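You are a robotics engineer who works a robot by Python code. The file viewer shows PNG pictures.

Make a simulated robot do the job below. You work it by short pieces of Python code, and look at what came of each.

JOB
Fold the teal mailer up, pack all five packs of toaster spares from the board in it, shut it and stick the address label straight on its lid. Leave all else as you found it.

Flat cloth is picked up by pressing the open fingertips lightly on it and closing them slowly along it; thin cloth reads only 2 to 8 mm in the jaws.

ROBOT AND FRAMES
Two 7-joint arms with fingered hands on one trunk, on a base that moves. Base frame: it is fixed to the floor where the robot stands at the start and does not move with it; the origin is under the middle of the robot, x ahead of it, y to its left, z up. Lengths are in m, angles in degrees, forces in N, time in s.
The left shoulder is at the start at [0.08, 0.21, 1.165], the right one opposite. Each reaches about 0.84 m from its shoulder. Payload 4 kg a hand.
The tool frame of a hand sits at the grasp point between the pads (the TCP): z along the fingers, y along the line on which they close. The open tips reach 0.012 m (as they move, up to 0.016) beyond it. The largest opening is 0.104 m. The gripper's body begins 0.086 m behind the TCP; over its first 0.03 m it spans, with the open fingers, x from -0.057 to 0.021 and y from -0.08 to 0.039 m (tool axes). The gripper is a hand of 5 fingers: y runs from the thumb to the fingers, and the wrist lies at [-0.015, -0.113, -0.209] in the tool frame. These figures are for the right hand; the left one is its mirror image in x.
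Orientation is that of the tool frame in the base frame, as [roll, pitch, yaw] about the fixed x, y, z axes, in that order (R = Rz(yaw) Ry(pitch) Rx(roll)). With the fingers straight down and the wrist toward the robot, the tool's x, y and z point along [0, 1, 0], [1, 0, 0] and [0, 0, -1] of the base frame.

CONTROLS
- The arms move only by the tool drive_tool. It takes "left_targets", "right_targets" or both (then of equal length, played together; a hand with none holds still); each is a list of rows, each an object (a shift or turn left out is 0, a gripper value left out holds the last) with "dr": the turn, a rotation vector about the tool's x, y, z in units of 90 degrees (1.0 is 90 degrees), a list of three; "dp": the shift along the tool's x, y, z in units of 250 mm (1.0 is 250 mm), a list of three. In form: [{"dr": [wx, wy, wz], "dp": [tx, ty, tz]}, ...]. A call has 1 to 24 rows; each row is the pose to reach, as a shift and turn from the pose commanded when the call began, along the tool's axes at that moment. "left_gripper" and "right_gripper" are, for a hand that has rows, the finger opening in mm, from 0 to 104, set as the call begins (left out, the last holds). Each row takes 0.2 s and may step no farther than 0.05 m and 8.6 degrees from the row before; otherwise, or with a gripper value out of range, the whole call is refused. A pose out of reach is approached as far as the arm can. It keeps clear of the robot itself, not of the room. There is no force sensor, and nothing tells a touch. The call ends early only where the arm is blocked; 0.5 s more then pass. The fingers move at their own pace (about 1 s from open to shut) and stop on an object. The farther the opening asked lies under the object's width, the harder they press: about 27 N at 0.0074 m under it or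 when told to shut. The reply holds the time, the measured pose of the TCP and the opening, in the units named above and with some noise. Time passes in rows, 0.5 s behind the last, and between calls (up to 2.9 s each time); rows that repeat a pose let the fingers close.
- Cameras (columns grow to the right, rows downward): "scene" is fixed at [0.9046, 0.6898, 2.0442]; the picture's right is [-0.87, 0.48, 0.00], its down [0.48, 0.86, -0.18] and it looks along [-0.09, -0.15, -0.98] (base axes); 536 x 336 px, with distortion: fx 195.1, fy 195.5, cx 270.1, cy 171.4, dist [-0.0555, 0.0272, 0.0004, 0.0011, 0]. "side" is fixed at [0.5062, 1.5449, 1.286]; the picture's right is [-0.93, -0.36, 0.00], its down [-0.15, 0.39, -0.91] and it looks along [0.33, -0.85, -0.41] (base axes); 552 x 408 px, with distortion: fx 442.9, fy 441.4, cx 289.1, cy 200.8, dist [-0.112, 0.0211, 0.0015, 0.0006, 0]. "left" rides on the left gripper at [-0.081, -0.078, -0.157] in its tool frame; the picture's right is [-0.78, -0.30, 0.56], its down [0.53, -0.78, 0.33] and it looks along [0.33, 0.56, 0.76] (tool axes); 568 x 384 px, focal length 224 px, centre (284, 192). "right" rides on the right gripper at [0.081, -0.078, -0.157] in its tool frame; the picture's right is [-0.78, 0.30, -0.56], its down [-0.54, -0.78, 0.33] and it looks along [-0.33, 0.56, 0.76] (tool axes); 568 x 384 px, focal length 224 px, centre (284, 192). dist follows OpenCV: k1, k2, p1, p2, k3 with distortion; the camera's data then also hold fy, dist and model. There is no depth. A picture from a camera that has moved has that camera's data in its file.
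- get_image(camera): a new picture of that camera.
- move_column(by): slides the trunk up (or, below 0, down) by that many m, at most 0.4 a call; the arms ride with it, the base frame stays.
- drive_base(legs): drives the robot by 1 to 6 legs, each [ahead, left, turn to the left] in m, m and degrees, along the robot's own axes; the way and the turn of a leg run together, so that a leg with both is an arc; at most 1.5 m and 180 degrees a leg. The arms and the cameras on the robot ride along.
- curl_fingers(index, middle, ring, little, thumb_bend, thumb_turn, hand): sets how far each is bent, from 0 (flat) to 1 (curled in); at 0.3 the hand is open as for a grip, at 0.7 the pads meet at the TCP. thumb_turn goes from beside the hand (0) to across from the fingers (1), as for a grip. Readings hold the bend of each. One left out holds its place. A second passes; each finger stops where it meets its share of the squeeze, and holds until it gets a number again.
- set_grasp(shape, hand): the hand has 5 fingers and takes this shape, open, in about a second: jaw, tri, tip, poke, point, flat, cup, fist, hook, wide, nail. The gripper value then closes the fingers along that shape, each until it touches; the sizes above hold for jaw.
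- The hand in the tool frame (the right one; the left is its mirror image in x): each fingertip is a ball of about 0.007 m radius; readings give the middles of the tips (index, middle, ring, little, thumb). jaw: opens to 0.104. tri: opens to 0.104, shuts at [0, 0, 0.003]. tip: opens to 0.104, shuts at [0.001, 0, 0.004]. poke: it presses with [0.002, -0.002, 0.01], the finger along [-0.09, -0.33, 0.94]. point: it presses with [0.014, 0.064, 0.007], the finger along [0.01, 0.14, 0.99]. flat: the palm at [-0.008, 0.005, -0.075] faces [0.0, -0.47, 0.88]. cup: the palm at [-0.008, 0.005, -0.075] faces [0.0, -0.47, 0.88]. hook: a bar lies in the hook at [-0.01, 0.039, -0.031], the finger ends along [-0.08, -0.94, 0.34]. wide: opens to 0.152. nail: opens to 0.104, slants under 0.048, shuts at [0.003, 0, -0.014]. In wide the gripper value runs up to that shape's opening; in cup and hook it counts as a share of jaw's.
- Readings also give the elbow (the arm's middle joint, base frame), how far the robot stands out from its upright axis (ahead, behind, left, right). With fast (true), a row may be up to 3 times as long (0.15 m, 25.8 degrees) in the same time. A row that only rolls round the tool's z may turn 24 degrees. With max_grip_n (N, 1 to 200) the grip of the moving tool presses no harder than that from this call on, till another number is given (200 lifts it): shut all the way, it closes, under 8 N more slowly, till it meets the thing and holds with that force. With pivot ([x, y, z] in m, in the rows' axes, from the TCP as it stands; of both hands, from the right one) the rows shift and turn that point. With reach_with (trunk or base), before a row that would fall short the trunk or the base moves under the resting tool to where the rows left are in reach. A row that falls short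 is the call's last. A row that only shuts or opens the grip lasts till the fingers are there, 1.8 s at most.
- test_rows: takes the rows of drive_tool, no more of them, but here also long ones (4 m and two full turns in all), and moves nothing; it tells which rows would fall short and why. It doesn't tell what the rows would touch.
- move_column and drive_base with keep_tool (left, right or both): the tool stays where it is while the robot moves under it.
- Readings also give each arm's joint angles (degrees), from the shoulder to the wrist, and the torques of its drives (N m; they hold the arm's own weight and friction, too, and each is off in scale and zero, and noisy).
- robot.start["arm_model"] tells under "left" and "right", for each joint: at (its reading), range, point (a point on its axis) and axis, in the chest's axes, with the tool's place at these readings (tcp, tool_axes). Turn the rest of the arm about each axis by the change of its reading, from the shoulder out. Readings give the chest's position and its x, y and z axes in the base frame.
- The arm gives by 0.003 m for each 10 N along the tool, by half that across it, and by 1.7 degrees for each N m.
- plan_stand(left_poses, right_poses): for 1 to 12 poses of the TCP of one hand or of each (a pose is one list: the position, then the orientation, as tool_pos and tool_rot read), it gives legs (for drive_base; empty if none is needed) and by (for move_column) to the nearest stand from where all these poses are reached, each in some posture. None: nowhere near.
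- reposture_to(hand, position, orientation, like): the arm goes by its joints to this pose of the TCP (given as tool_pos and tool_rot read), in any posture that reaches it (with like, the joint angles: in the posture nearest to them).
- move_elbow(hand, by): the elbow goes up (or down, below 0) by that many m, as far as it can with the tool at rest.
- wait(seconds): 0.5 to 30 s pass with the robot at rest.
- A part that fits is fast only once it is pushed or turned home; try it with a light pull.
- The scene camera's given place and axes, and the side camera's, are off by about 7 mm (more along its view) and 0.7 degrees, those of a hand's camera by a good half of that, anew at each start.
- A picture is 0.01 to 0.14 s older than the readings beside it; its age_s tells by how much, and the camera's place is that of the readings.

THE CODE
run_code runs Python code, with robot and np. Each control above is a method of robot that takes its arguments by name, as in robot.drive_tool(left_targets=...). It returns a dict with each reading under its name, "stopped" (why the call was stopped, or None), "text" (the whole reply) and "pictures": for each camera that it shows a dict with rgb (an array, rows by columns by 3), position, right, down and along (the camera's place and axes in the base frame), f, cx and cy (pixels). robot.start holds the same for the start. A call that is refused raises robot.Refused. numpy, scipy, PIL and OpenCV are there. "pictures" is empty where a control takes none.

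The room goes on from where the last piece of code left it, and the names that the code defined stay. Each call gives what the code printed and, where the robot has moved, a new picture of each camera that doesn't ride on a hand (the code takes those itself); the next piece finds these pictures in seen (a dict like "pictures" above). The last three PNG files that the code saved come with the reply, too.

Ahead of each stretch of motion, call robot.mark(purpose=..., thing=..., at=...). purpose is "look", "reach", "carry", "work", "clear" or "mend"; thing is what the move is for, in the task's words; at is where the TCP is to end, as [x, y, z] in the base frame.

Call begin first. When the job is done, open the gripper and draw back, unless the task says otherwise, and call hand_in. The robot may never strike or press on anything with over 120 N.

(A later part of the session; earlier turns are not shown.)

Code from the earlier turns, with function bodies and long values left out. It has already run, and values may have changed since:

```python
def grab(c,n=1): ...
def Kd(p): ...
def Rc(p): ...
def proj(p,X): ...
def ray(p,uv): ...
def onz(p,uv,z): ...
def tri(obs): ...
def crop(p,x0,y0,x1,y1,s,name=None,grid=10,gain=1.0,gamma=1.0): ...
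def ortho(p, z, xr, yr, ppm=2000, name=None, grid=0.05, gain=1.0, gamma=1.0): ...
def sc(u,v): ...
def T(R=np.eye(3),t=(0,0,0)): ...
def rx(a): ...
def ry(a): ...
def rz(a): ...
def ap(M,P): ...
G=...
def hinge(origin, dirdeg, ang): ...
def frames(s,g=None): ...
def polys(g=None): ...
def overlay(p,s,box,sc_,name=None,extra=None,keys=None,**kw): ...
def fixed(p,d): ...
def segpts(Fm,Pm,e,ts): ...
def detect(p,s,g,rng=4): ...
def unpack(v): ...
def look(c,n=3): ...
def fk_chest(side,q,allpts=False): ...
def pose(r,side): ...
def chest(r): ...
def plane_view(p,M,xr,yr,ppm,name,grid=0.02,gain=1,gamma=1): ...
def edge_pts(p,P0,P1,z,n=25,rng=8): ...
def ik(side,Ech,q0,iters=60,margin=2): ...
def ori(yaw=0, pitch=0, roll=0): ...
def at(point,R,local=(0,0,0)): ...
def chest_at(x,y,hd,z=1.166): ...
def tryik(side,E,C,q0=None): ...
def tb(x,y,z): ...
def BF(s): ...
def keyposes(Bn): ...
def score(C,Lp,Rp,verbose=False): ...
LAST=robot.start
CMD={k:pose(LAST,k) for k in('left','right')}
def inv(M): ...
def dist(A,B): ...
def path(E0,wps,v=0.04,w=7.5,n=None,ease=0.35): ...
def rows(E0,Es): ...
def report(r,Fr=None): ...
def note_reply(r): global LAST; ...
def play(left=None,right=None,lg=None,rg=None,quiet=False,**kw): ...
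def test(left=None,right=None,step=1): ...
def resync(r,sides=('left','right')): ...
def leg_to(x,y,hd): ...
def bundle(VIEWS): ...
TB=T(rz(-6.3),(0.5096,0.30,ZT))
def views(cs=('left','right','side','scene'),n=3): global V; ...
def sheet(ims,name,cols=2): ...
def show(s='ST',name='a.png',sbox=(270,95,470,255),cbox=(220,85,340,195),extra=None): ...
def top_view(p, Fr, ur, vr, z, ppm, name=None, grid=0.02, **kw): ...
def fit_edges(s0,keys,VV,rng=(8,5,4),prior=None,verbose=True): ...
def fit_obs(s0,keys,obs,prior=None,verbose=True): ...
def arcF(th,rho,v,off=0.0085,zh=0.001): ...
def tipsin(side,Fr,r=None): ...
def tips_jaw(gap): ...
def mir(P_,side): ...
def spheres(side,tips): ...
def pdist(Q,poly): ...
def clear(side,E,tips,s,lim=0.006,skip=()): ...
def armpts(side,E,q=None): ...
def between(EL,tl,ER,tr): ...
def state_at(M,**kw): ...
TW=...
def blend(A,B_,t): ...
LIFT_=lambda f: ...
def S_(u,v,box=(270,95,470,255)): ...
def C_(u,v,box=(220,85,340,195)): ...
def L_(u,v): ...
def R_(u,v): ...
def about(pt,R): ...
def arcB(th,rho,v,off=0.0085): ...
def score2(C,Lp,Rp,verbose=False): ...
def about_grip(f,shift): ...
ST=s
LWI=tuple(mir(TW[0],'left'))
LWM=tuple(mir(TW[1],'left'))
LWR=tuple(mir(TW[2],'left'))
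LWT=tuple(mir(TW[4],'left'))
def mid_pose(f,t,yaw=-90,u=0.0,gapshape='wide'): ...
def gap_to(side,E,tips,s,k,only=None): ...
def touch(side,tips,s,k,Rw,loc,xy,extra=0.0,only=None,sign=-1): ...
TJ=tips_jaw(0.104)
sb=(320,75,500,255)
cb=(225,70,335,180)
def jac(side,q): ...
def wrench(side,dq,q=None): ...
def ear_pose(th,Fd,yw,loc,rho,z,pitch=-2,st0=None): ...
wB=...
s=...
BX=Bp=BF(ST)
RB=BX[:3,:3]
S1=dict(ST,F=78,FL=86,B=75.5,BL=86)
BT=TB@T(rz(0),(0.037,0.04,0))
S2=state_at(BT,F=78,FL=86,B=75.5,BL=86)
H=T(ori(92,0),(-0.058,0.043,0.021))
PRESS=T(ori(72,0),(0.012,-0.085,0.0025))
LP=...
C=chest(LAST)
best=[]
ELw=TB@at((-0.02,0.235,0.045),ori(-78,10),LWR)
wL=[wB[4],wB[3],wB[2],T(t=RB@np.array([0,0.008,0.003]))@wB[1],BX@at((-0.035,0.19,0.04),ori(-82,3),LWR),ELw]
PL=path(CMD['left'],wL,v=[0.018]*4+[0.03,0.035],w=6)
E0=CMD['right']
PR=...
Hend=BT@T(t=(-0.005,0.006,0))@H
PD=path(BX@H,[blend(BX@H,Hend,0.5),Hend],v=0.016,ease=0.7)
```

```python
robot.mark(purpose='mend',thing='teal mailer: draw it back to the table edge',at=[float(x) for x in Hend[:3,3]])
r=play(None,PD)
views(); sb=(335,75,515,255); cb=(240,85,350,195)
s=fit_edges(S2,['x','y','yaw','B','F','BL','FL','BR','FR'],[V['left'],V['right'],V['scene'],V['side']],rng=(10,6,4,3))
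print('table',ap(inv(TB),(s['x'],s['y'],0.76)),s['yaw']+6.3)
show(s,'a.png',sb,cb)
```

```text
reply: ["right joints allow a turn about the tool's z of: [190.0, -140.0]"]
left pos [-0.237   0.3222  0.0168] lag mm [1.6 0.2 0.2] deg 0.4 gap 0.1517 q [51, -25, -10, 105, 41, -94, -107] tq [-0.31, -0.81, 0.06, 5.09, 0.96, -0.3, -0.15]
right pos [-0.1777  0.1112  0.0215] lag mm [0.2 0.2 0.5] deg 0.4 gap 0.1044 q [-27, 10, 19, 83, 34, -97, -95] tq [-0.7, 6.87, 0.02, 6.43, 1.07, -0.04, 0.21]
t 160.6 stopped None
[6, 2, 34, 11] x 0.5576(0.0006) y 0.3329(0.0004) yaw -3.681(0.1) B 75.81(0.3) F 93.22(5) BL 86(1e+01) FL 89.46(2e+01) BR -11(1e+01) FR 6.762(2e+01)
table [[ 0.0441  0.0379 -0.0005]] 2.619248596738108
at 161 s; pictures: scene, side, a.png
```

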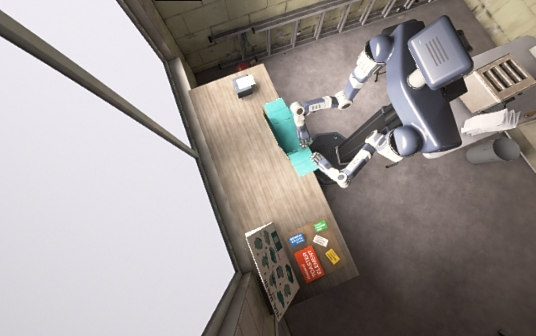

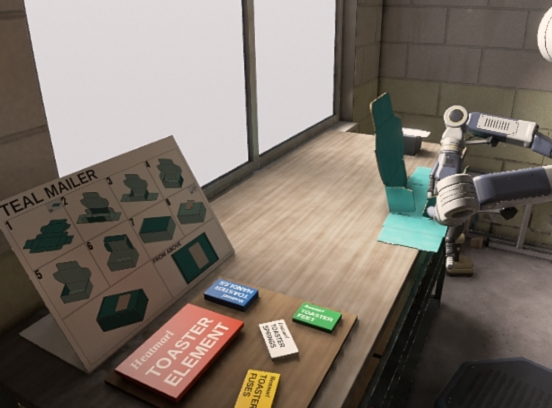

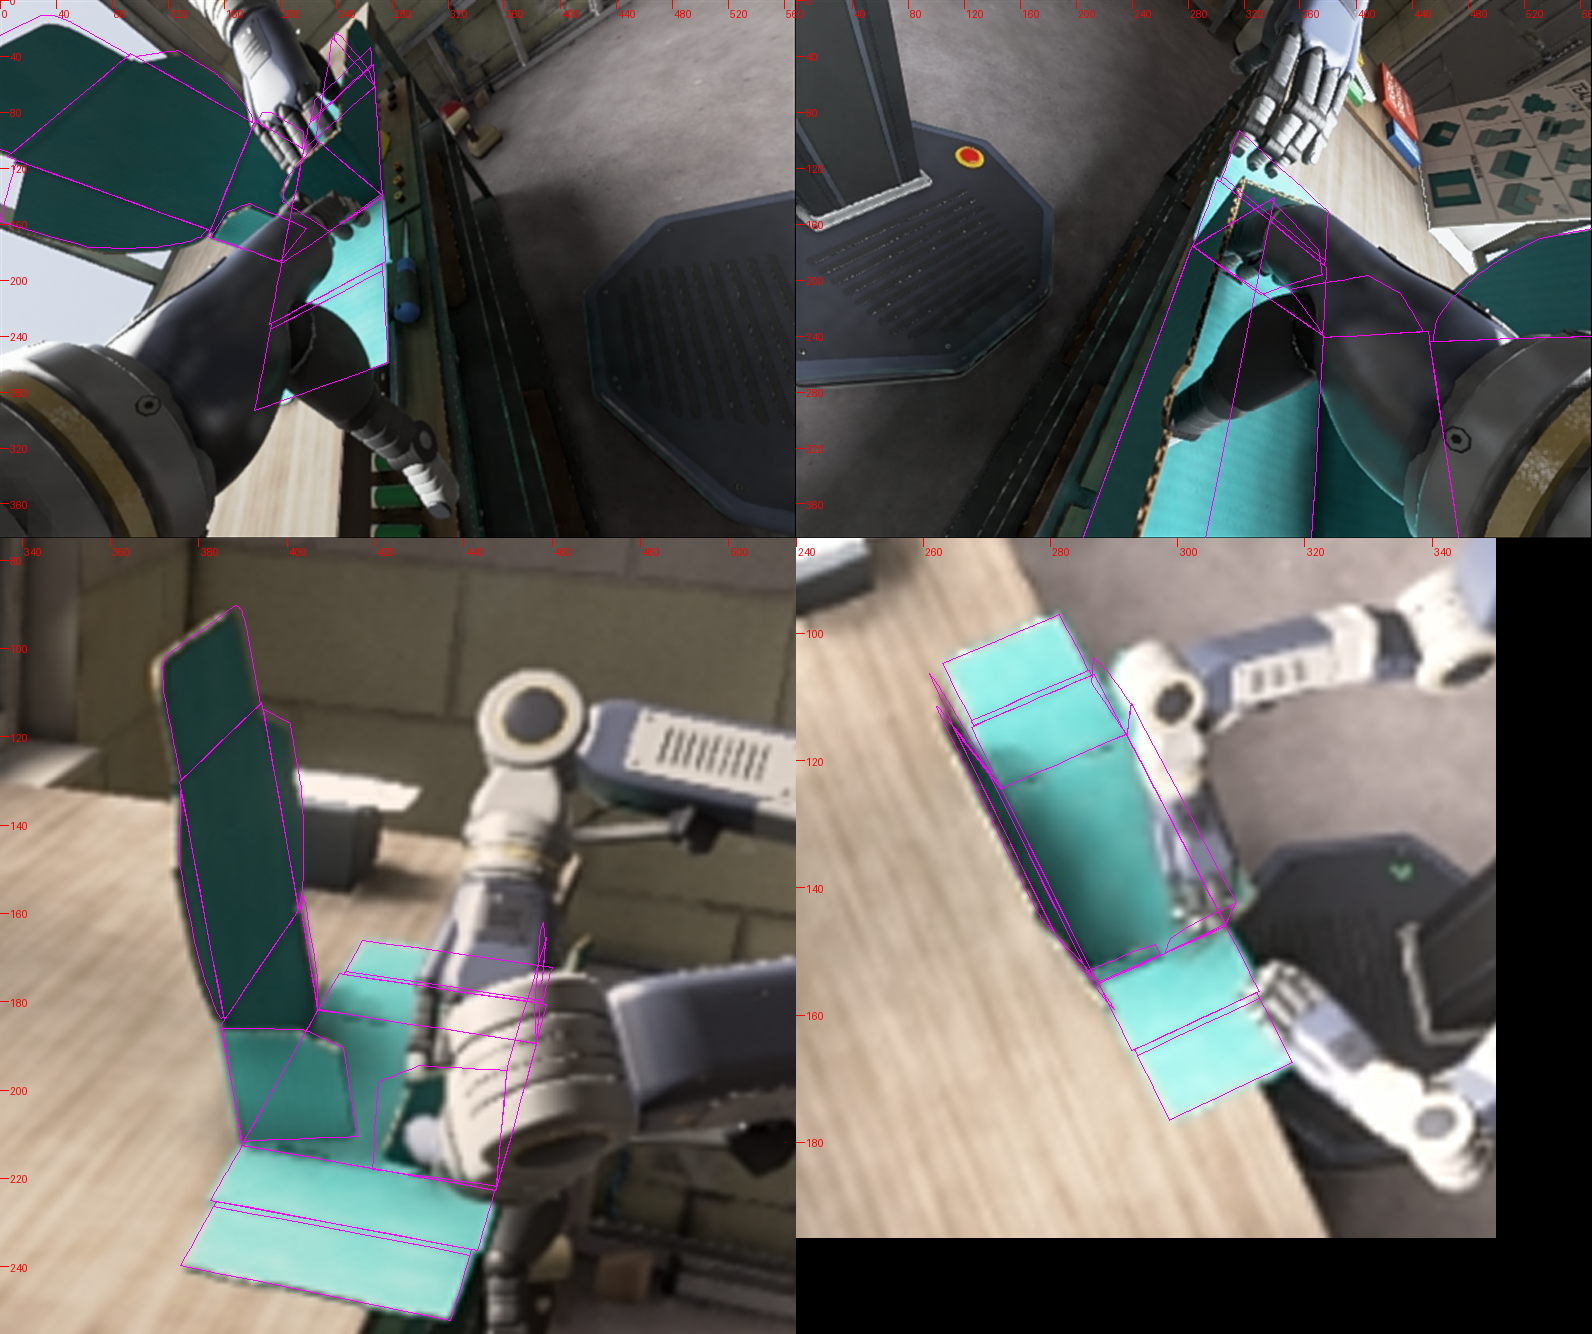

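```python
ST.update(x=s['x'],y=s['y'],yaw=s['yaw'],B=75.8,F=79,FL=84,BL=86); BX=Bp=BF(ST); RB=BX[:3,:3]
print(ap(inv(BX)@TB,[[0,0.32,0],[0,0.04,0],[0,-0.24,0]]))
def keyL(B_): return [B_@at((-0.063,0.25,-0.036),ori(-77,33),LWR), B_@at((-0.04,0.215,0.10),ori(-82,42),LWR), B_@at((0.0,0.13,0.14),ori(-90,55),(0.011,0.042,0.007)),
    B_@at((-0.012,0.108,0.088),ori(-90,60)),B_@at((-0.012,0.097,0.072),ori(-90,32)),B_@at((-0.012,0.09,0.045),ori(-90,0)),B_@at((-0.012,0.118,0.035),ori(-90,-3))]
PRESS=T(ori(68,0),(0.002,-0.085,0.0025)); print(ap(PRESS,TJ).round(3))
best=[]
for hd in (-22,-15,-8):
  for tx in (-0.39,-0.36):
    for ty in (0.28,0.32,0.36):
        p=tb(tx,ty,0); Cc=T(rz(hd-6.3),(p[0],p[1],1.256)); best.append((score2(Cc,keyL(BX),[BX@PRESS,pose(LAST,'right')]),hd,tx,ty))
best.sort(); print(np.round(best[:6],2))
p=tb(-0.385,0.325,0); Cc=T(rz(-15-6.3),(p[0],p[1],1.256)); print(score2(Cc,keyL(BX),[BX@PRESS,pose(LAST,'right')],True)); print(p,leg_to(p[0],p[1],-21.3))
```

```text
[[-0.0311  0.2838  0.    ]
 [-0.0439  0.0041  0.    ]
 [-0.0567 -0.2756  0.    ]]
[[ 0.019 -0.028 -0.   ]
 [ 0.034 -0.034 -0.002]
 [ 0.05  -0.04   0.002]
 [ 0.063 -0.048  0.022]
 [-0.02  -0.141  0.   ]]
[[  0.54 -22.    -0.39   0.32]
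 [  0.63 -15.    -0.39   0.28]
 [  0.67 -15.    -0.39   0.32]
 [  0.67 -22.    -0.39   0.28]
 [  0.7   -8.    -0.39   0.28]
 [  0.76 -22.    -0.36   0.32]]
left 0.000 [  56  -15  -15   61   65  -82 -133] [[-0.33, 0.45, 0.21], [-0.12, 0.54, 0.02]]
left 0.000 [  55  -17  -23   82   71  -89 -114] [[-0.34, 0.45, 0.21], [-0.07, 0.52, 0.11]]
left 0.000 [  48    6  -53   71  103  -70 -107] [[-0.25, 0.53, 0.2], [0.03, 0.43, 0.14]]
left 0.000 [  31   14  -55   57  126  -62 -123] [[-0.2, 0.54, 0.2], [0.03, 0.38, 0.09]]
left 0.000 [ 36  20 -70  75  86 -43 -78] [[-0.17, 0.56, 0.21], [0.03, 0.34, 0.19]]
left 0.000 [ 14  39 -74  71  53 -52 -27] [[-0.07, 0.52, 0.26], [0.04, 0.24, 0.25]]
left 0.000 [ 18  38 -76  74  52 -54 -27] [[-0.08, 0.54, 0.26], [0.04, 0.26, 0.25]]
right 0.000 [   7   40   29   40   15  -93 -115] [[-0.19, 0.04, 0.26], [0.03, -0.16, 0.21]]
right 0.000 [ -15   21   27   72   25 -107 -112] [[-0.28, 0.11, 0.21], [-0.01, -0.02, 0.23]]
0.726908812777849
[0.1626 0.6653 0.7605] [-0.05136860058094375, 0.09127556819440091, -0.1189176368988143]
at 161 s; pictures: none, as the robot has not moved
```

```python
PL_old=V['left']
leg=leg_to(p[0],p[1],-21.3)
robot.mark(purpose='reach',thing='teal mailer: left side panel',at=[float(x) for x in CMD['left'][:3,3]+np.array([-0.015,0.104,0])])
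r=robot.drive_base(legs=[leg],keep_tool='right'); note_reply(r); resync(r); print(r['robot x, y, heading'],r['stopped']); report(r,BX)
print(tipsin('left',BX).round(3))
views()
sheet([crop(PL_old,200,60,420,384,3,gamma=0.6,grid=20),crop(V['left'],200,60,420,384,3,gamma=0.6,grid=20)],'b.png')
show(ST,'a.png',sb,cb)
```

```text
[0.1574, 0.6633, -21.4] None
left pos [-0.1159  0.3745  0.0156] lag mm [0. 0. 0.] deg 0.0 gap 0.1517 q [24, -24, 6, 105, 49, -86, -99] tq [-0.69, -0.14, 0.5, 5.28, 0.96, -0.17, -0.11]
right pos [-0.0676  0.0545  0.0215] lag mm [0. 0. 0.] deg 0.0 gap 0.1043 q [-14, 20, 26, 73, 26, -106, -111] tq [-0.38, 9.24, -0.09, 6.27, 0.87, -0.46, 0.18]
t 164.6 stopped None
[[-0.11   0.295  0.043]
 [-0.092  0.298  0.043]
 [-0.077  0.299  0.047]
 [-0.06   0.312  0.067]
 [-0.13   0.459  0.017]]
at 165 s; pictures: scene, side, b.png, a.png
```

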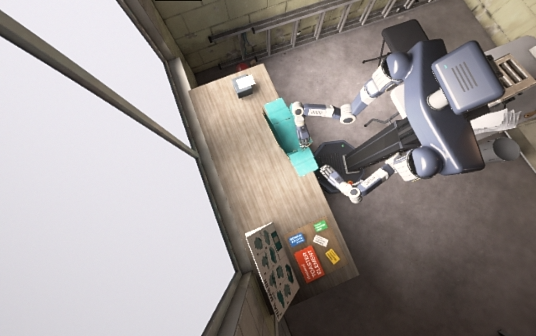

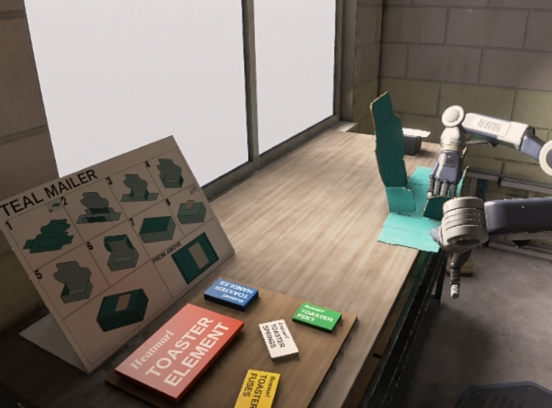

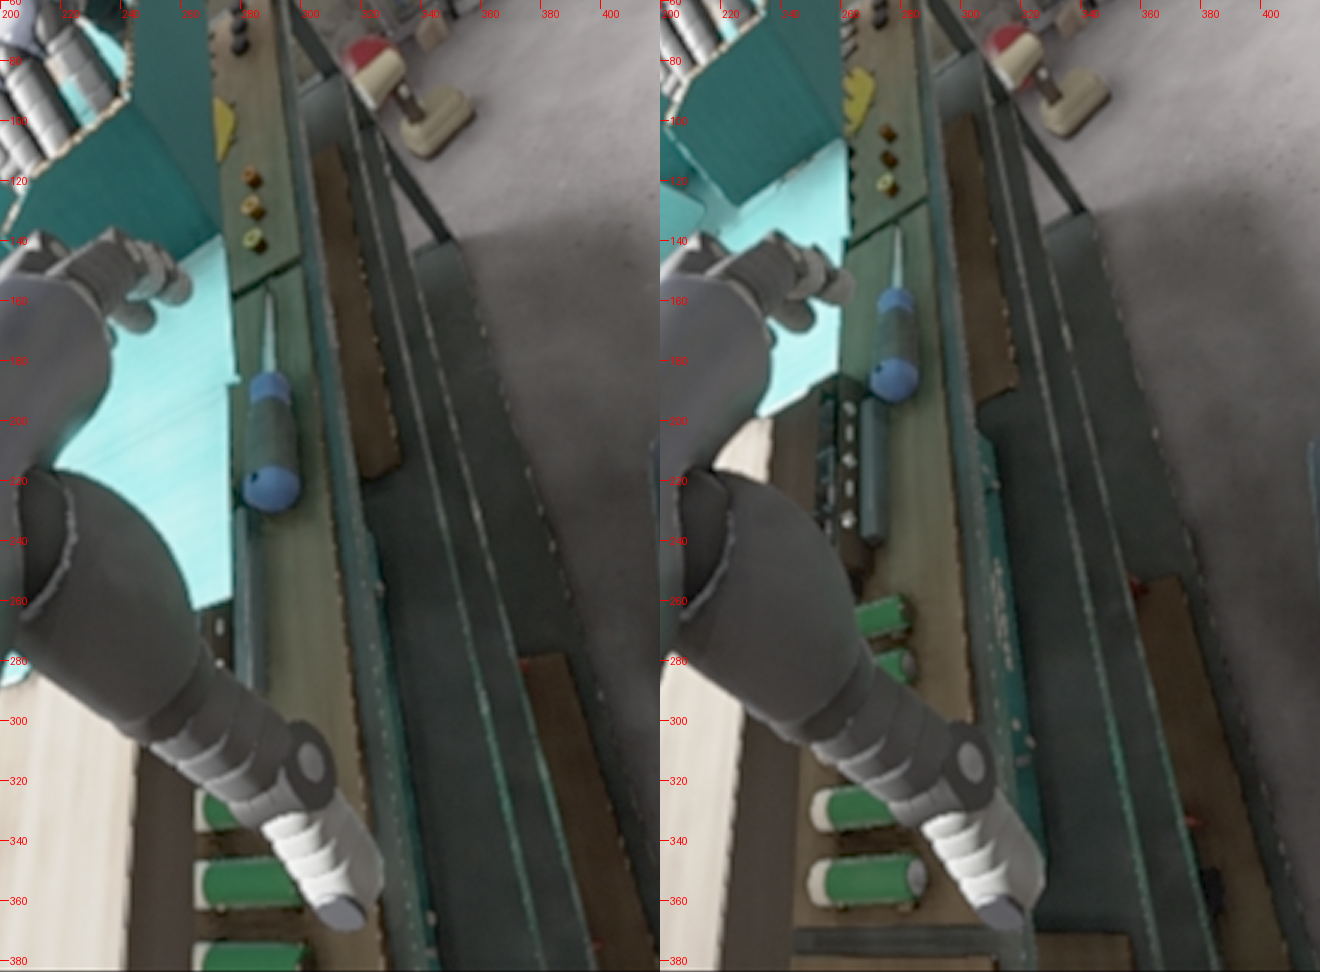

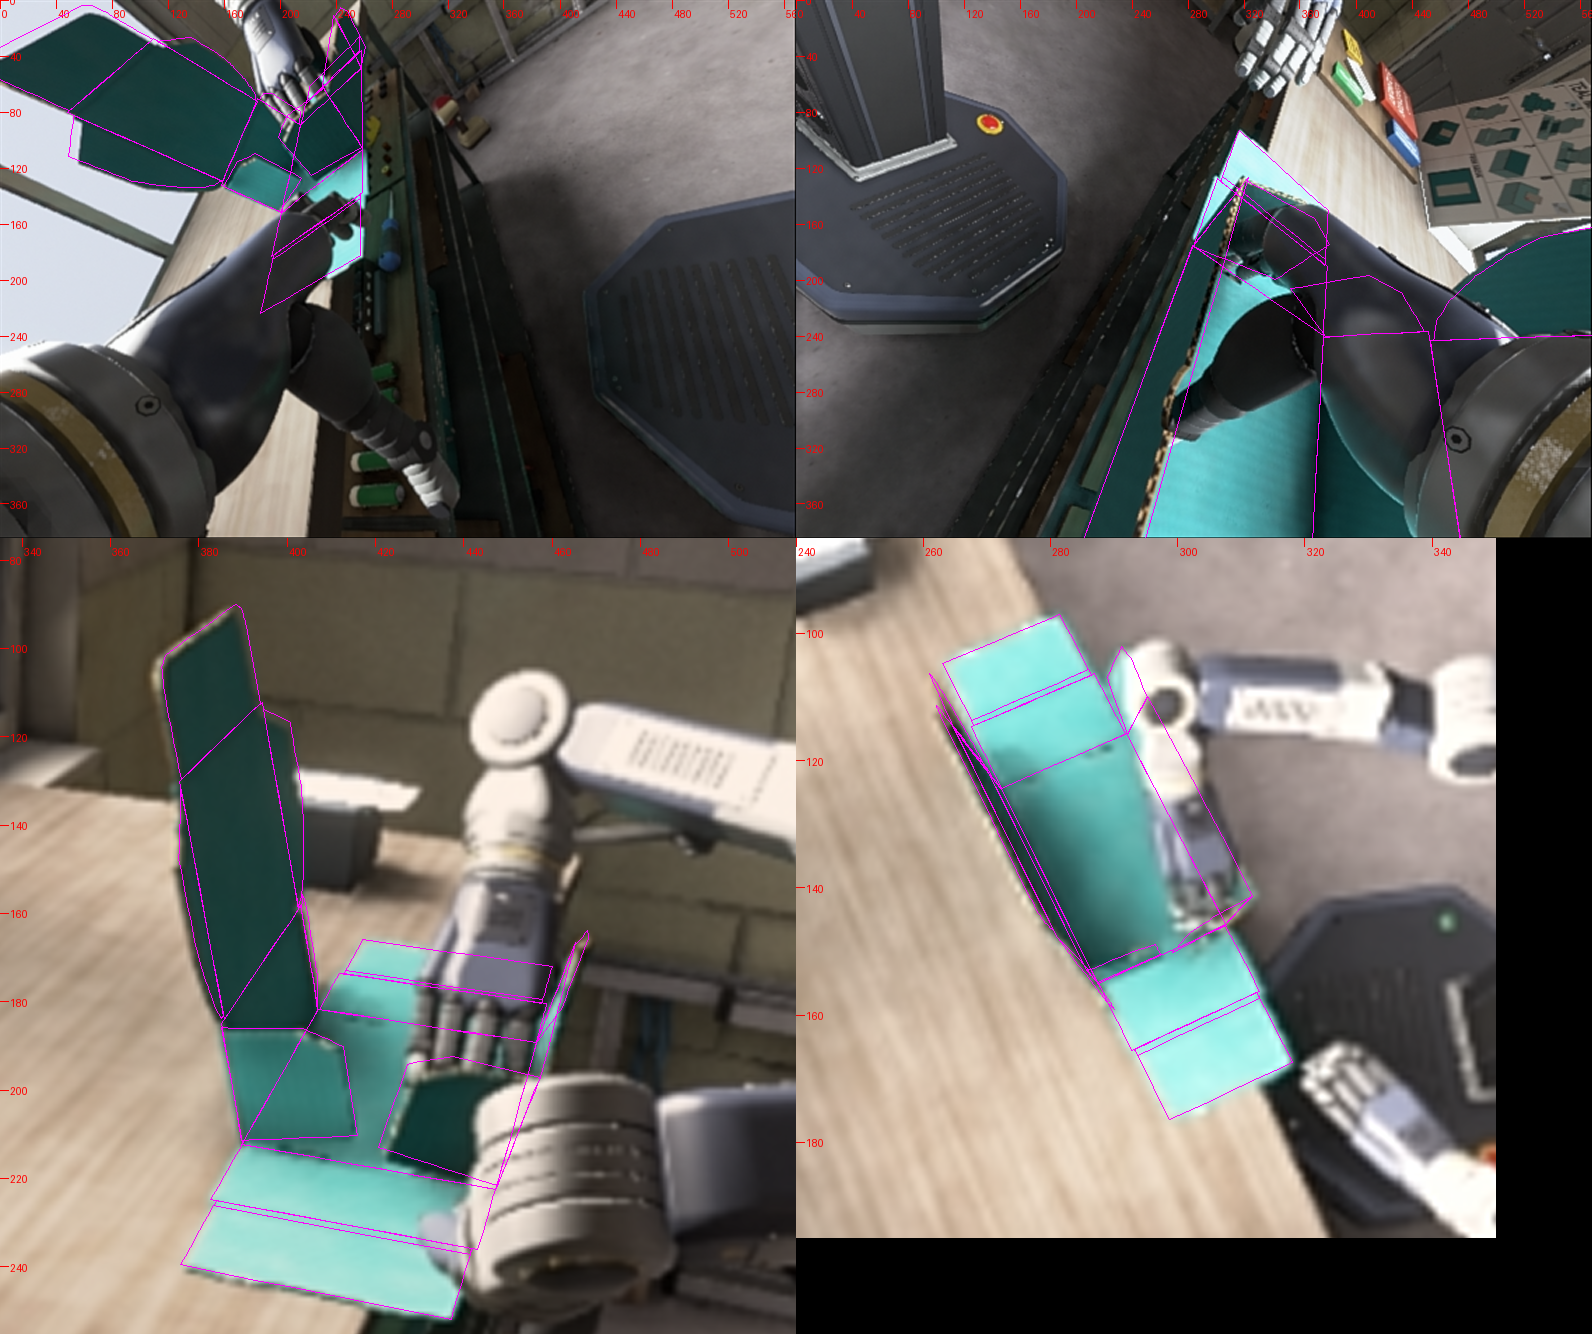

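```python
for a,b in(((289,157),(279,136)),((300,146),(289,126)),((290,222),(278,186))):
    X=tri([(PL_old,a),(V['left'],b)]); X=X[0] if isinstance(X,tuple) else X; print(ap(inv(TB),X).round(3))
ST.update(F=81,FL=76)
def side_state(O,phi,**kw): return dict(ST,OL=O,SL=phi/2,IL=phi/2,**kw)
wU=[BX@at((-0.07,0.312,0.01),ori(-78,22),LWR),BX@at((-0.066,0.305,-0.034),ori(-77,32),LWR),BX@at((-0.062,0.25,-0.038),ori(-77,33),LWR)]
for E in wU: print(ap(inv(BX)@E,mir(TW,'left')).round(3).tolist(),clear('left',E,TW,ST,lim=0.015))
wV=[]
for O,phi,yw,pt,d,u in((0,0,-77,33,0.04,-0.060),(10,5,-77,34,0.042,-0.058),(22,9,-79,36,0.046,-0.05),(35,12,-82,39,0.05,-0.03),(50,14,-86,43,0.05,-0.008)):
    st=side_state(O,phi); E,n,c=touch('left',TW,st,'IL',RB@ori(yw,pt),LWR,(d,-u)); wV.append(E)
    print(O,n,c.round(3),'ring',ap(inv(BX)@E,LWR).round(3),'thumb',ap(inv(TB)@E,LWT).round(3),clear('left',E,TW,st,lim=0.012,skip=('IL',)),np.round(armpts('left',E)[0]))
```

```text
[[ 0.062 -0.022 -0.188]]
[[ 0.027 -0.043 -0.191]]
[[ 0.054  0.178 -0.165]]
[[-0.103, 0.305, 0.009], [-0.086, 0.308, 0.009], [-0.07, 0.312, 0.01], [-0.056, 0.33, 0.024], [-0.131, 0.455, -0.052]] 
[[-0.099, 0.297, -0.035], [-0.082, 0.3, -0.035], [-0.066, 0.305, -0.034], [-0.053, 0.325, -0.023], [-0.126, 0.434, -0.121]] 
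[[-0.095, 0.242, -0.039], [-0.078, 0.245, -0.039], [-0.062, 0.25, -0.038], [-0.049, 0.271, -0.027], [-0.122, 0.378, -0.128]] IL/ring1:4 IL/middle1:5 IL/middle2:10 table/littleT:10 IL/ring2:10 table/little2:12
0 ring1 [ 0.076  0.068 -0.01 ] ring [[-0.06   0.249 -0.034]] thumb [[-0.093  0.409 -0.124]] table/littleT:8 table/little2:10 [  28.  -13.    1.   61.   76.  -75. -130.]
10 middle1 [ 0.078  0.082 -0.001] ring [[-0.058  0.254  0.004]] thumb [[-0.091  0.413 -0.089]]  [  28.  -17.    2.   71.   75.  -79. -124.]
22 middle2 [ 0.079  0.072 -0.008] ring [[-0.05   0.25   0.044]] thumb [[-0.077  0.408 -0.053]]  [  27.  -17.    2.   78.   75.  -82. -118.]
35 indexT [ 0.046  0.063 -0.009] ring [[-0.03   0.235  0.081]] thumb [[-0.049  0.391 -0.023]]  [  26.  -13.   -1.   80.   77.  -84. -112.]
50 indexT [ 0.048  0.042 -0.008] ring [[-0.008  0.208  0.109]] thumb [[-0.017  0.361 -0.003]] table/thumbT:9 table/thumb:11 [  24.   -6.   -5.   76.   81.  -84. -109.]
at 165 s; pictures: none, as the robot has not moved
```

```python
from scipy.optimize import brentq
FING=('index','middle','ring','little')
def roll_pose(side,st,gap,zt,u0=-0.012,off=0.0,Bx=None,verbose=True):
    """thumb tip on the outer wall at height zt, fingers touching the inner panel"""
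    Bx=BF(st) if Bx is None else Bx; k='L' if side=='left' else 'R'; sg=1 if side=='left' else -1
    tips=tips_jaw(gap); Fm=frames(st); th=ap(Fm['O'+k],(zt-0.001,0,-(0.009+off)))[0]; th=ap(inv(Bx),th)[0]; th[0]=u0
    f=lambda p:Bx@at(th,ori(-90*sg,p),mir(tips[4],side))
    def g(p):
        C,Rr,N=spheres(side,tips); m=[n.startswith(FING) for n in N]; q=ap(inv(Fm['I'+k])@f(p),C[m]); 
        ins=(q[:,0]>-0.002); return (-q[ins,2]-Rr[m][ins]-0.001).min() if ins.any() else 0.05
    ps=np.arange(85,-30,-1.0); prev=None
    for p in ps:
        if g(p)<=0: break
    p=brentq(g,p,p+1) if g(p)<=0<g(p+1) else p
    E=f(p); d,n,c=gap_to(side,E,tips,st,'I'+k)
    if verbose: print('phi %3d gap %2d pitch %5.1f'%(st['S'+k]+st['I'+k],gap*1000,p),n,c.round(3),'tip',ap(inv(Bx)@E,mir(tips[1],side)).round(3),clear(side,E,tips,st,lim=0.008,skip=('I'+k,)),np.round(armpts(side,E)[0]))
    return E
wU=[BX@at((-0.07,0.312,0.01),ori(-82,22),LWR),BX@at((-0.066,0.305,-0.034),ori(-84,32),LWR),BX@at((-0.061,0.243,-0.039),ori(-84,33),LWR)]
for E in wU: print(clear('left',E,TW,ST,lim=0.015))
wV=[]
for O,phi,yw,pt,d,u in((0,0,-84,33,0.033,-0.061),(10,5,-87,34,0.035,-0.06),(22,9,-91,36,0.04,-0.052),(35,12,-91,39,0.045,-0.026),(52,14,-90,43,0.048,-0.004)):
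    st=side_state(O,phi); E,n,c=touch('left',TW,st,'IL',RB@ori(yw,pt),LWR,(d,-u)); wV.append(E)
    print(O,n,c.round(3),'ring',ap(inv(BX)@E,LWR).round(3),'thumb',ap(inv(TB)@E,LWT).round(3),clear('left',E,TW,st,lim=0.012,skip=('IL',)),np.round(armpts('left',E)[0]))
T60=tips_jaw(0.062)
for O,phi,pt,d in((62,15,48,0.045),(76,18,53,0.045),(89,25,57,0.044)):
    st=side_state(O,phi); E,n,c=touch('left',T60,st,'IL',RB@ori(-90,pt),mir(T60[1],'left'),(d,0.001))
    print(O,n,c.round(3),'tip',ap(inv(BX)@E,mir(T60[1],'left')).round(3),'thumb',ap(inv(BX)@E,mir(T60[4],'left')).round(3),clear('left',E,T60,st,lim=0.012,skip=('IL',)),np.round(armpts('left',E)[0]))
for phi,gap,zt in((45,0.062,0.06),(60,0.062,0.057),(75,0.062,0.053),(90,0.062,0.048),(105,0.062,0.04),(115,0.062,0.032),(125,0.04,0.04),(140,0.04,0.034),(150,0.04,0.03),(160,0.02,0.034),(168,0.02,0.03),(179,0.009,0.03)):
    E=roll_pose('left',side_state(90,phi,F=86,B=84,FL=90,BL=90),gap,zt)
```

```text
table/littleT:14
IL/middle1:2 IL/ring1:5 table/littleT:6 table/little2:7 IL/middle2:8 table/little1:10 IL/ring2:11
0 middle1 [ 0.064  0.082 -0.004] ring [[-0.061  0.242 -0.036]] thumb [[-0.078  0.409 -0.125]] table/littleT:6 table/little2:7 table/little1:10 [  25.   -8.    1.   57.   73.  -79. -129.]
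10 middle1 [ 0.075  0.079 -0.008] ring [[-0.06   0.249 -0.003]] thumb [[-0.07   0.417 -0.096]] table/littleT:6 table/little2:8 [  24.   -8.    4.   64.   71.  -85. -125.]
22 middle2 [ 0.076  0.069 -0.008] ring [[-0.052  0.244  0.042]] thumb [[-0.052  0.412 -0.055]]  [  23.   -7.    4.   70.   71.  -91. -118.]
35 middleT [ 0.044  0.043 -0.008] ring [[-0.026  0.229  0.079]] thumb [[-0.026  0.393 -0.025]]  [  23.   -4.    1.   73.   75.  -91. -112.]
52 middleT [ 0.047  0.021 -0.009] ring [[-0.004  0.203  0.111]] thumb [[-0.004  0.359 -0.002]] table/thumbT:-4 table/thumb:3 [  22.   -2.   -4.   73.   80.  -87. -108.]
62 middleT [ 0.045  0.001 -0.009] tip [[-0.001  0.18   0.121]] thumb [[-0.012  0.233  0.064]]  [  20.    1.  -10.   77.   87.  -82. -101.]
76 middleT [ 0.045  0.001 -0.008] tip [[-0.001  0.147  0.132]] thumb [[-0.012  0.195  0.071]]  [  19.    3.  -15.   73.   94.  -76. -105.]
89 middleT [ 0.044  0.001 -0.009] tip [[-0.001  0.112  0.132]] thumb [[-0.012  0.155  0.068]] FL/thumbT:9 [  16.    6.  -21.   67.  103.  -70. -110.]
phi  45 gap 62 pitch  61.0 middleT [ 0.047  0.001 -0.008] tip [[-0.001  0.092  0.127]] OL/thumbT:0 FL/thumbT:2 [  14.    9.  -25.   59.  113.  -69. -118.]
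phi  60 gap 62 pitch  52.7 middleT [ 0.046  0.001 -0.008] tip [[-0.001  0.083  0.118]] OL/thumbT:0 FL/thumbT:2 [  14.    8.  -26.   66.  102.  -63. -109.]
phi  75 gap 62 pitch  45.3 middleT [ 0.046  0.001 -0.008] tip [[-0.001  0.075  0.107]] OL/thumbT:0 FL/thumbT:2 OL/thumb:8 [  14.    8.  -27.   70.   92.  -59. -100.]
phi  90 gap 62 pitch  38.3 middleT [ 0.047  0.001 -0.008] tip [[-0.001  0.069  0.095]] OL/thumbT:0 FL/thumbT:2 OL/thumb:7 [ 13.   9. -29.  73.  82. -56. -91.]
phi 105 gap 62 pitch  32.8 middleT [ 0.05   0.001 -0.009] tip [[-0.001  0.065  0.081]] OL/thumbT:0 FL/thumbT:2 OL/thumb:5 FL/thumb:7 [ 11.  10. -30.  74.  75. -54. -84.]
phi 115 gap 62 pitch  30.6 middleT [ 0.054  0.001 -0.008] tip [[-0.001  0.064  0.07 ]] OL/thumbT:0 FL/thumbT:2 OL/thumb:5 FL/thumb:7 [ 11.  11. -31.  73.  73. -54. -82.]
phi 125 gap 40 pitch  72.1 indexT [-0.002  0.018 -0.008] tip [[-0.001  0.112  0.092]] table/wrist:-12 SL/indexT:0 SL/middleT:0 OL/thumbT:0 SL/ringT:1 FL/thumbT:2 SL/index2:5 [   7.   16.  -23.   35.  130.  -83. -136.]
phi 140 gap 40 pitch  74.2 middleT [-0.002  0.001 -0.003] tip [[-0.001  0.114  0.087]] table/wrist:-27 table/flange:-7 SL/middleT:-5 SL/indexT:-5 SL/ringT:-3 OL/thumbT:0 OL/ringT:0 [   5.   19.  -22.   28.  134.  -87. -140.]
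phi 150 gap 40 pitch  77.8 middleT [-0.002  0.001  0.002] tip [[-0.001  0.118  0.084]] table/wrist:-45 table/flange:-23 SL/middleT:-7 SL/indexT:-7 SL/ringT:-4 OL/ringT:-4 OL/indexT:-4 [  -0.   24.  -21.   16.  138.  -94. -146.]
phi 160 gap 20 pitch  85.0 middleT [0.009 0.001 0.016] tip [[-0.001  0.126  0.069]] table/wrist:-79 table/flange:-53 OL/middleT:-4 OL/indexT:-4 FL/indexT:-2 OL/thumbT:0 OL/ringT:0 [  -5.   28.  -16.    4.  141. -103. -151.]
phi 168 gap 20 pitch  85.0 middleT [0.014 0.001 0.015] tip [[-0.001  0.126  0.065]] table/wrist:-83 table/flange:-57 OL/middleT:-4 OL/indexT:-4 table/palm:-3 FL/indexT:-2 OL/thumbT:0 [  -5.   28.  -16.    4.  141. -102. -151.]
phi 179 gap  9 pitch  85.0 middleT [0.027 0.001 0.013] tip [[-0.001  0.128  0.054]] table/wrist:-89 table/flange:-63 table/palm:-9 OL/middleT:-3 OL/indexT:-3 FL/indexT:-1 OL/thumbT:0 [  -5.   27.  -15.    4.  140. -102. -151.]
at 165 s; pictures: none, as the robot has not moved
```

```python
def close_pose(side,gap,zt,pitch,u0=-0.012,off=0.0,Bx=None,st0=None):
    st0=st0 or ST; Bx=BX if Bx is None else Bx; k='L' if side=='left' else 'R'; sg=1 if side=='left' else -1
    tips=tips_jaw(gap); E=Bx@at((u0,sg*(G['b']+0.009+off),zt),ori(-90*sg,pitch),mir(tips[4],side))
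    for phi in np.arange(180,20,-1.0):
        st=dict(st0,F=87,B=86,**{'O'+k:90,'S'+k:phi/2,'I'+k:phi/2,'F'+k:90,'B'+k:90})
        C,Rr,N=spheres(side,tips); m=[n.startswith(FING) for n in N]; q=ap(inv(frames(st)['I'+k])@E,C[m]); ins=(q[:,0]>0)&(q[:,0]<0.08)
        if ins.any() and (-q[ins,2]-Rr[m][ins]-0.001).min()<=0: break
    d,n,c=gap_to(side,E,tips,st,'I'+k)
    print('gap %2d zt %.3f pitch %d -> phi %d'%(gap*1000,zt,pitch,phi),n,c.round(3),'TCP',ap(inv(Bx),E[:3,3]).round(3),clear(side,E,tips,st,lim=0.008,skip=('I'+k,)),np.round(armpts(side,E)[0]))
    return E
for a in((0.062,0.047,36),(0.062,0.042,27),(0.062,0.038,19),(0.062,0.038,12),(0.04,0.036,14),(0.04,0.034,8),(0.02,0.032,4),(0.02,0.03,0),(0.009,0.028,-2)): close_pose('left',*a)
wV=[]
for O,phi,yw,pt,d,u in((0,0,-84,33,0.033,-0.061),(10,5,-87,34,0.035,-0.06),(22,9,-90,36,0.04,-0.054),(35,12,-90,38,0.045,-0.04),(54,14,-90,41,0.05,-0.03)):
    st=side_state(O,phi); E,n,c=touch('left',TW,st,'IL',RB@ori(yw,pt),LWR,(d,-u)); wV.append(E)
    print(O,n,c.round(3),'ring',ap(inv(BX)@E,LWR).round(3),'thumb',ap(inv(TB)@E,LWT).round(3),clear('left',E,TW,st,lim=0.015,skip=('IL',)),'TCP',ap(inv(BX),E[:3,3]).round(3))
wW=[]
for O,phi,pt,d,u in((66,16,48,0.047,-0.025),(78,18,53,0.046,-0.008),(89,25,57,0.046,-0.001)):
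    st=side_state(O,phi); E,n,c=touch('left',T60,st,'IL',RB@ori(-90,pt),mir(T60[1],'left'),(d,-u)); wW.append(E); print('TCP',ap(inv(BX),E[:3,3]).round(3), 'wide tip in panel',ap(inv(frames(st)['IL'])@E,LWM).round(3))
```

```text
gap 62 zt 0.047 pitch 36 -> phi 94 middleT [ 0.049  0.001 -0.008] TCP [[-0.012  0.103  0.075]] OL/thumbT:0 FL/thumbT:2 OL/thumb:6 FL/thumb:8 [ 12.  10. -29.  74.  79. -56. -87.]
gap 62 zt 0.042 pitch 27 -> phi 109 middleT [ 0.055  0.001 -0.008] TCP [[-0.012  0.099  0.065]] OL/thumbT:0 FL/thumbT:2 OL/thumb:4 FL/thumb:6 [ 10.  12. -32.  76.  67. -54. -74.]
gap 62 zt 0.038 pitch 19 -> phi 119 middleT [ 0.062  0.001 -0.008] TCP [[-0.012  0.096  0.057]] OL/thumbT:0 FL/thumbT:2 OL/thumb:2 FL/thumb:4 [  7.  15. -34.  76.  56. -55. -63.]
gap 62 zt 0.038 pitch 12 -> phi 125 middleT [ 0.068  0.001 -0.008] TCP [[-0.012  0.094  0.052]] OL/thumbT:0 OL/thumb:1 FL/thumbT:2 FL/thumb:3 SL/thumb:4 [  4.  19. -35.  76.  48. -57. -53.]
gap 40 zt 0.036 pitch 14 -> phi 142 middleT [ 0.052  0.001 -0.008] TCP [[-0.012  0.105  0.049]] OL/thumbT:0 FL/thumbT:2 OL/thumb:3 FL/thumb:5 [  6.  16. -34.  77.  50. -57. -58.]
gap 40 zt 0.034 pitch 8 -> phi 146 middleT [ 0.058  0.001 -0.008] TCP [[-0.012  0.104  0.044]] OL/thumbT:0 OL/thumb:1 FL/thumbT:2 FL/thumb:3 SL/thumb:7 [  4.  19. -35.  76.  44. -60. -51.]
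gap 20 zt 0.032 pitch 4 -> phi 168 middleT [ 0.052  0.001 -0.008] TCP [[-0.012  0.113  0.039]] OL/thumbT:0 FL/thumbT:2 OL/thumb:2 FL/thumb:4 SL/thumb:8 [  3.  20. -35.  76.  41. -62. -48.]
gap 20 zt 0.030 pitch 0 -> phi 169 middleT [ 0.056  0.001 -0.008] TCP [[-0.012  0.113  0.035]] OL/thumbT:0 OL/thumb:1 FL/thumbT:2 FL/thumb:3 SL/thumb:4 [  1.  22. -36.  74.  38. -64. -44.]
gap  9 zt 0.028 pitch -2 -> phi 180 middleT [ 0.055  0.001 -0.008] TCP [[-0.012  0.118  0.032]] OL/thumbT:0 OL/thumb:1 FL/thumbT:2 FL/thumb:3 FL/indexT:5 SL/thumb:5 FL/middleT:5 [  1.  23. -36.  74.  36. -66. -43.]
0 middle1 [ 0.064  0.082 -0.004] ring [[-0.061  0.242 -0.036]] thumb [[-0.078  0.409 -0.125]] table/littleT:6 table/little2:7 table/little1:10 table/palm:13 TCP [[-0.095  0.299 -0.092]]
10 middle1 [ 0.075  0.079 -0.008] ring [[-0.06   0.249 -0.003]] thumb [[-0.07   0.417 -0.096]] table/littleT:6 table/little2:8 table/little1:14 table/palm:14 TCP [[-0.091  0.307 -0.061]]
22 middle2 [ 0.076  0.071 -0.008] ring [[-0.054  0.244  0.042]] thumb [[-0.057  0.411 -0.055]]  TCP [[-0.082  0.302 -0.018]]
35 middleT [ 0.044  0.057 -0.008] ring [[-0.04   0.23   0.079]] thumb [[-0.042  0.394 -0.023]]  TCP [[-0.068  0.285  0.017]]
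54 middleT [ 0.049  0.047 -0.008] ring [[-0.03   0.199  0.115]] thumb [[-0.03   0.358  0.007]]  TCP [[-0.058  0.252  0.051]]
TCP [[-0.036  0.202  0.104]] wide tip in panel [[0.091 0.025 0.012]]
TCP [[-0.019  0.171  0.108]] wide tip in panel [[ 0.095  0.008 -0.004]]
TCP [[-0.012  0.138  0.106]] wide tip in panel [[ 0.093  0.001 -0.023]]
at 165 s; pictures: none, as the robot has not moved
```

```python
E0=CMD['right']
Pt=BX@T(t=(0,0,0.010))@PRESS
PR=path(E0,[BX@T(ori(86,0),(-0.048,0.022,0.024)),BX@T(ori(72,0),(-0.006,-0.07,0.025)),T(t=(0,0,0.004))@Pt,Pt,BX@PRESS],v=[0.025,0.035,0.015,0.006,0.006]); print(len(PR))
PLa=path(CMD['left'],wU,v=0.025,n=len(PR))
for E,E2 in zip(PLa,PR): print(ap(inv(BX)@E,LWR).round(3),clear('left',E,TW,ST,lim=0.008),'|',clear('right',E2,TJ,ST,lim=0.006,skip=('base','OR')))
wV[-1],n,c=touch('left',TW,side_state(54,14),'IL',RB@ori(-90,41),LWR,(0.052,0.032))
PLb=path(wU[-1],wV[1:],v=0.018,w=5); print(len(PLb)); test(PLa+PLb,PR)
robot.mark(purpose='reach',thing='teal mailer: left side panel',at=[float(x) for x in wU[-1][:3,3]])
r=play(PLa,PR)
lagz=(pose(r,'right')[2,3]-CMD['right'][2,3]); dl=dist(pose(r,'left'),CMD['left'])[0]
views(); show(ST,'a.png',sb,cb)
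```

```text
9
[[-0.074  0.305  0.034]]  | 
[[-0.072  0.309  0.022]]  | 
[[-0.07   0.312  0.008]]  | 
[[-0.068  0.312 -0.013]]  | 
[[-0.066  0.308 -0.031]]  | 
[[-0.065  0.3   -0.036]]  | table/middleT:6
[[-0.064  0.282 -0.038]]  | table/middleT:0 table/indexT:1 table/thumbT:2 table/ringT:4
[[-0.062  0.262 -0.039]] IL/middle1:5 | table/middleT:-5 table/indexT:-4 table/thumbT:-3 table/ringT:-1 table/middle2:5 table/index2:5
[[-0.061  0.243 -0.039]] IL/middle1:2 IL/ring1:5 table/littleT:6 table/little2:7 | table/middleT:-9 table/indexT:-8 table/thumbT:-8 table/ringT:-5 table/middle2:1 table/index2:1 table/ring2:4
11
left every row is in reach
left fingertips at the last pose, as now bent (base frame): [[0.504, 0.536, 0.879], [0.521, 0.535, 0.879], [0.537, 0.535, 0.882], [0.557, 0.553, 0.894], [0.517, 0.662, 0.77]]
right every row is in reach
right fingertips at the last pose, as now bent (base frame): [[0.573, 0.303, 0.76], [0.589, 0.297, 0.759], [0.604, 0.291, 0.762], [0.618, 0.282, 0.782], [0.528, 0.195, 0.761]]
reply: ["left joints allow a turn about the tool's z of: [80.0, -40.0]", "right joints allow a turn about the tool's z of: [230.0, -40.0]"]
left pos [-0.0948  0.3012 -0.0953] lag mm [0.4 0.9 0.3] deg 0.3 gap 0.1516 q [21, -8, 4, 57, 74, -79, -130] tq [-0.48, 2.34, 0.64, 4.17, 1.0, -0.83, -0.11]
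right pos [ 0.0016 -0.0858  0.0123] lag mm [-0.4 -0.8  9.8] deg 2.0 gap 0.1042 q [8, 40, 28, 42, 18, -95, -115] tq [-1.27, 5.77, -0.75, 0.24, -1.19, 2.03, 0.08]
t 167.5 stopped None
at 168 s; pictures: scene, side, a.png
```

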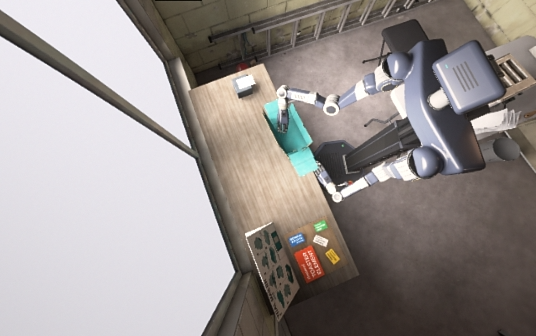

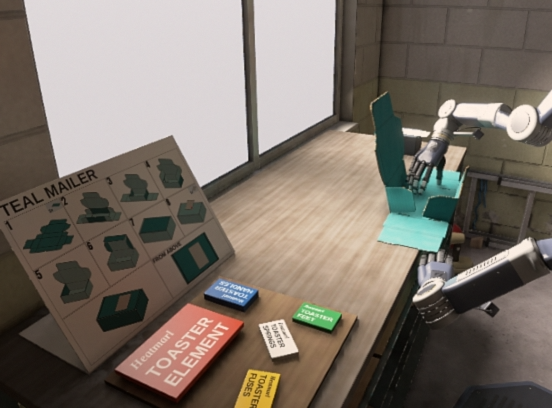

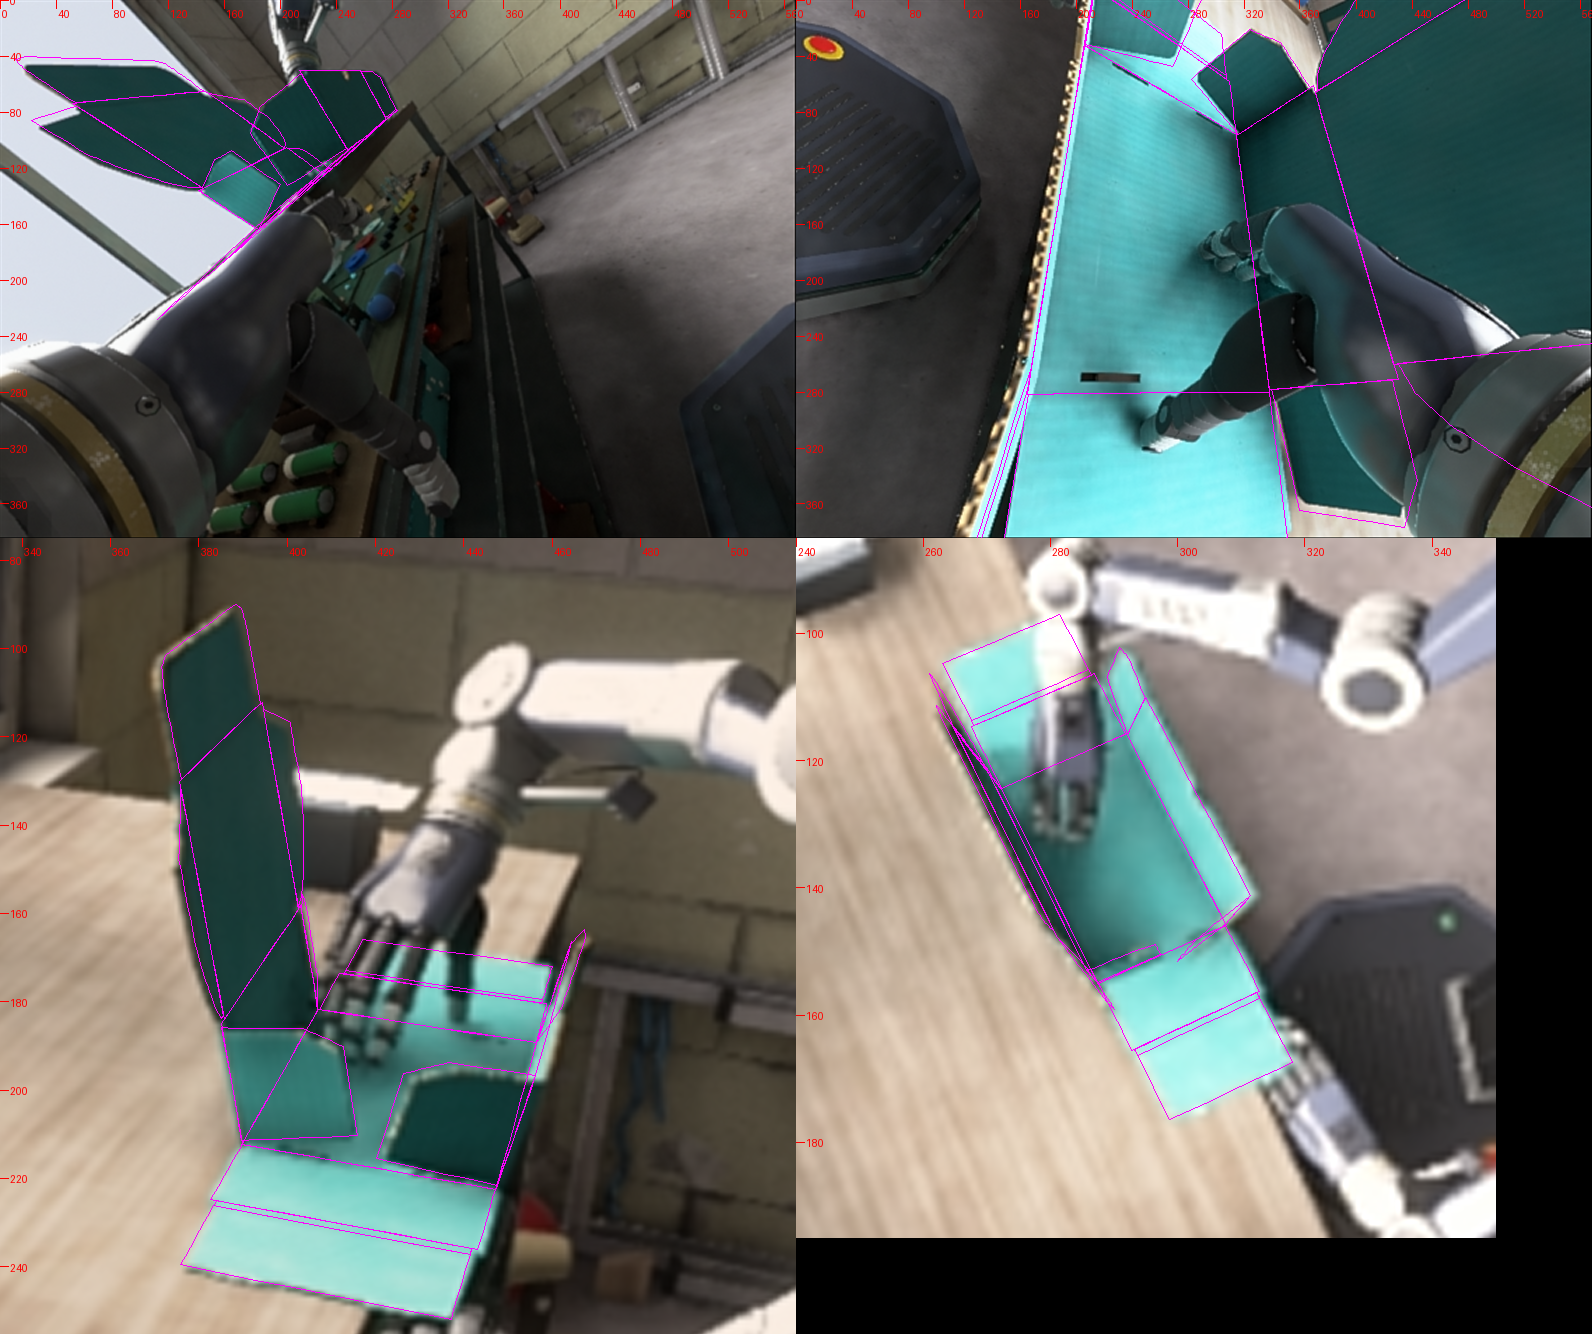

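```python
ST.update(F=79,FL=73)
robot.mark(purpose='work',thing='teal mailer: left side wall',at=[float(x) for x in wV[-1][:3,3]])
r=play(PLb,None)
views(); show(side_state(54,14),'a.png',sb,cb)
```

```text
reply: ["left joints allow a turn about the tool's z of: [100.0, -60.0]"]
left pos [-0.0609  0.2514  0.0548] lag mm [-0.9 -0.8  2.2] deg 0.5 gap 0.1516 q [17, -8, -1, 82, 79, -86, -106] tq [-0.07, 3.96, 1.23, 5.7, 1.61, 0.55, 0.07]
right pos [ 0.0058 -0.087   0.012 ] lag mm [ 3.8 -2.   9.5] deg 1.7 gap 0.1078 q [7, 40, 28, 43, 17, -94, -114] tq [-0.79, 4.06, -1.16, 0.77, -2.08, -0.06, -0.04]
t 170.2 stopped None
at 170 s; pictures: scene, side, a.png
```

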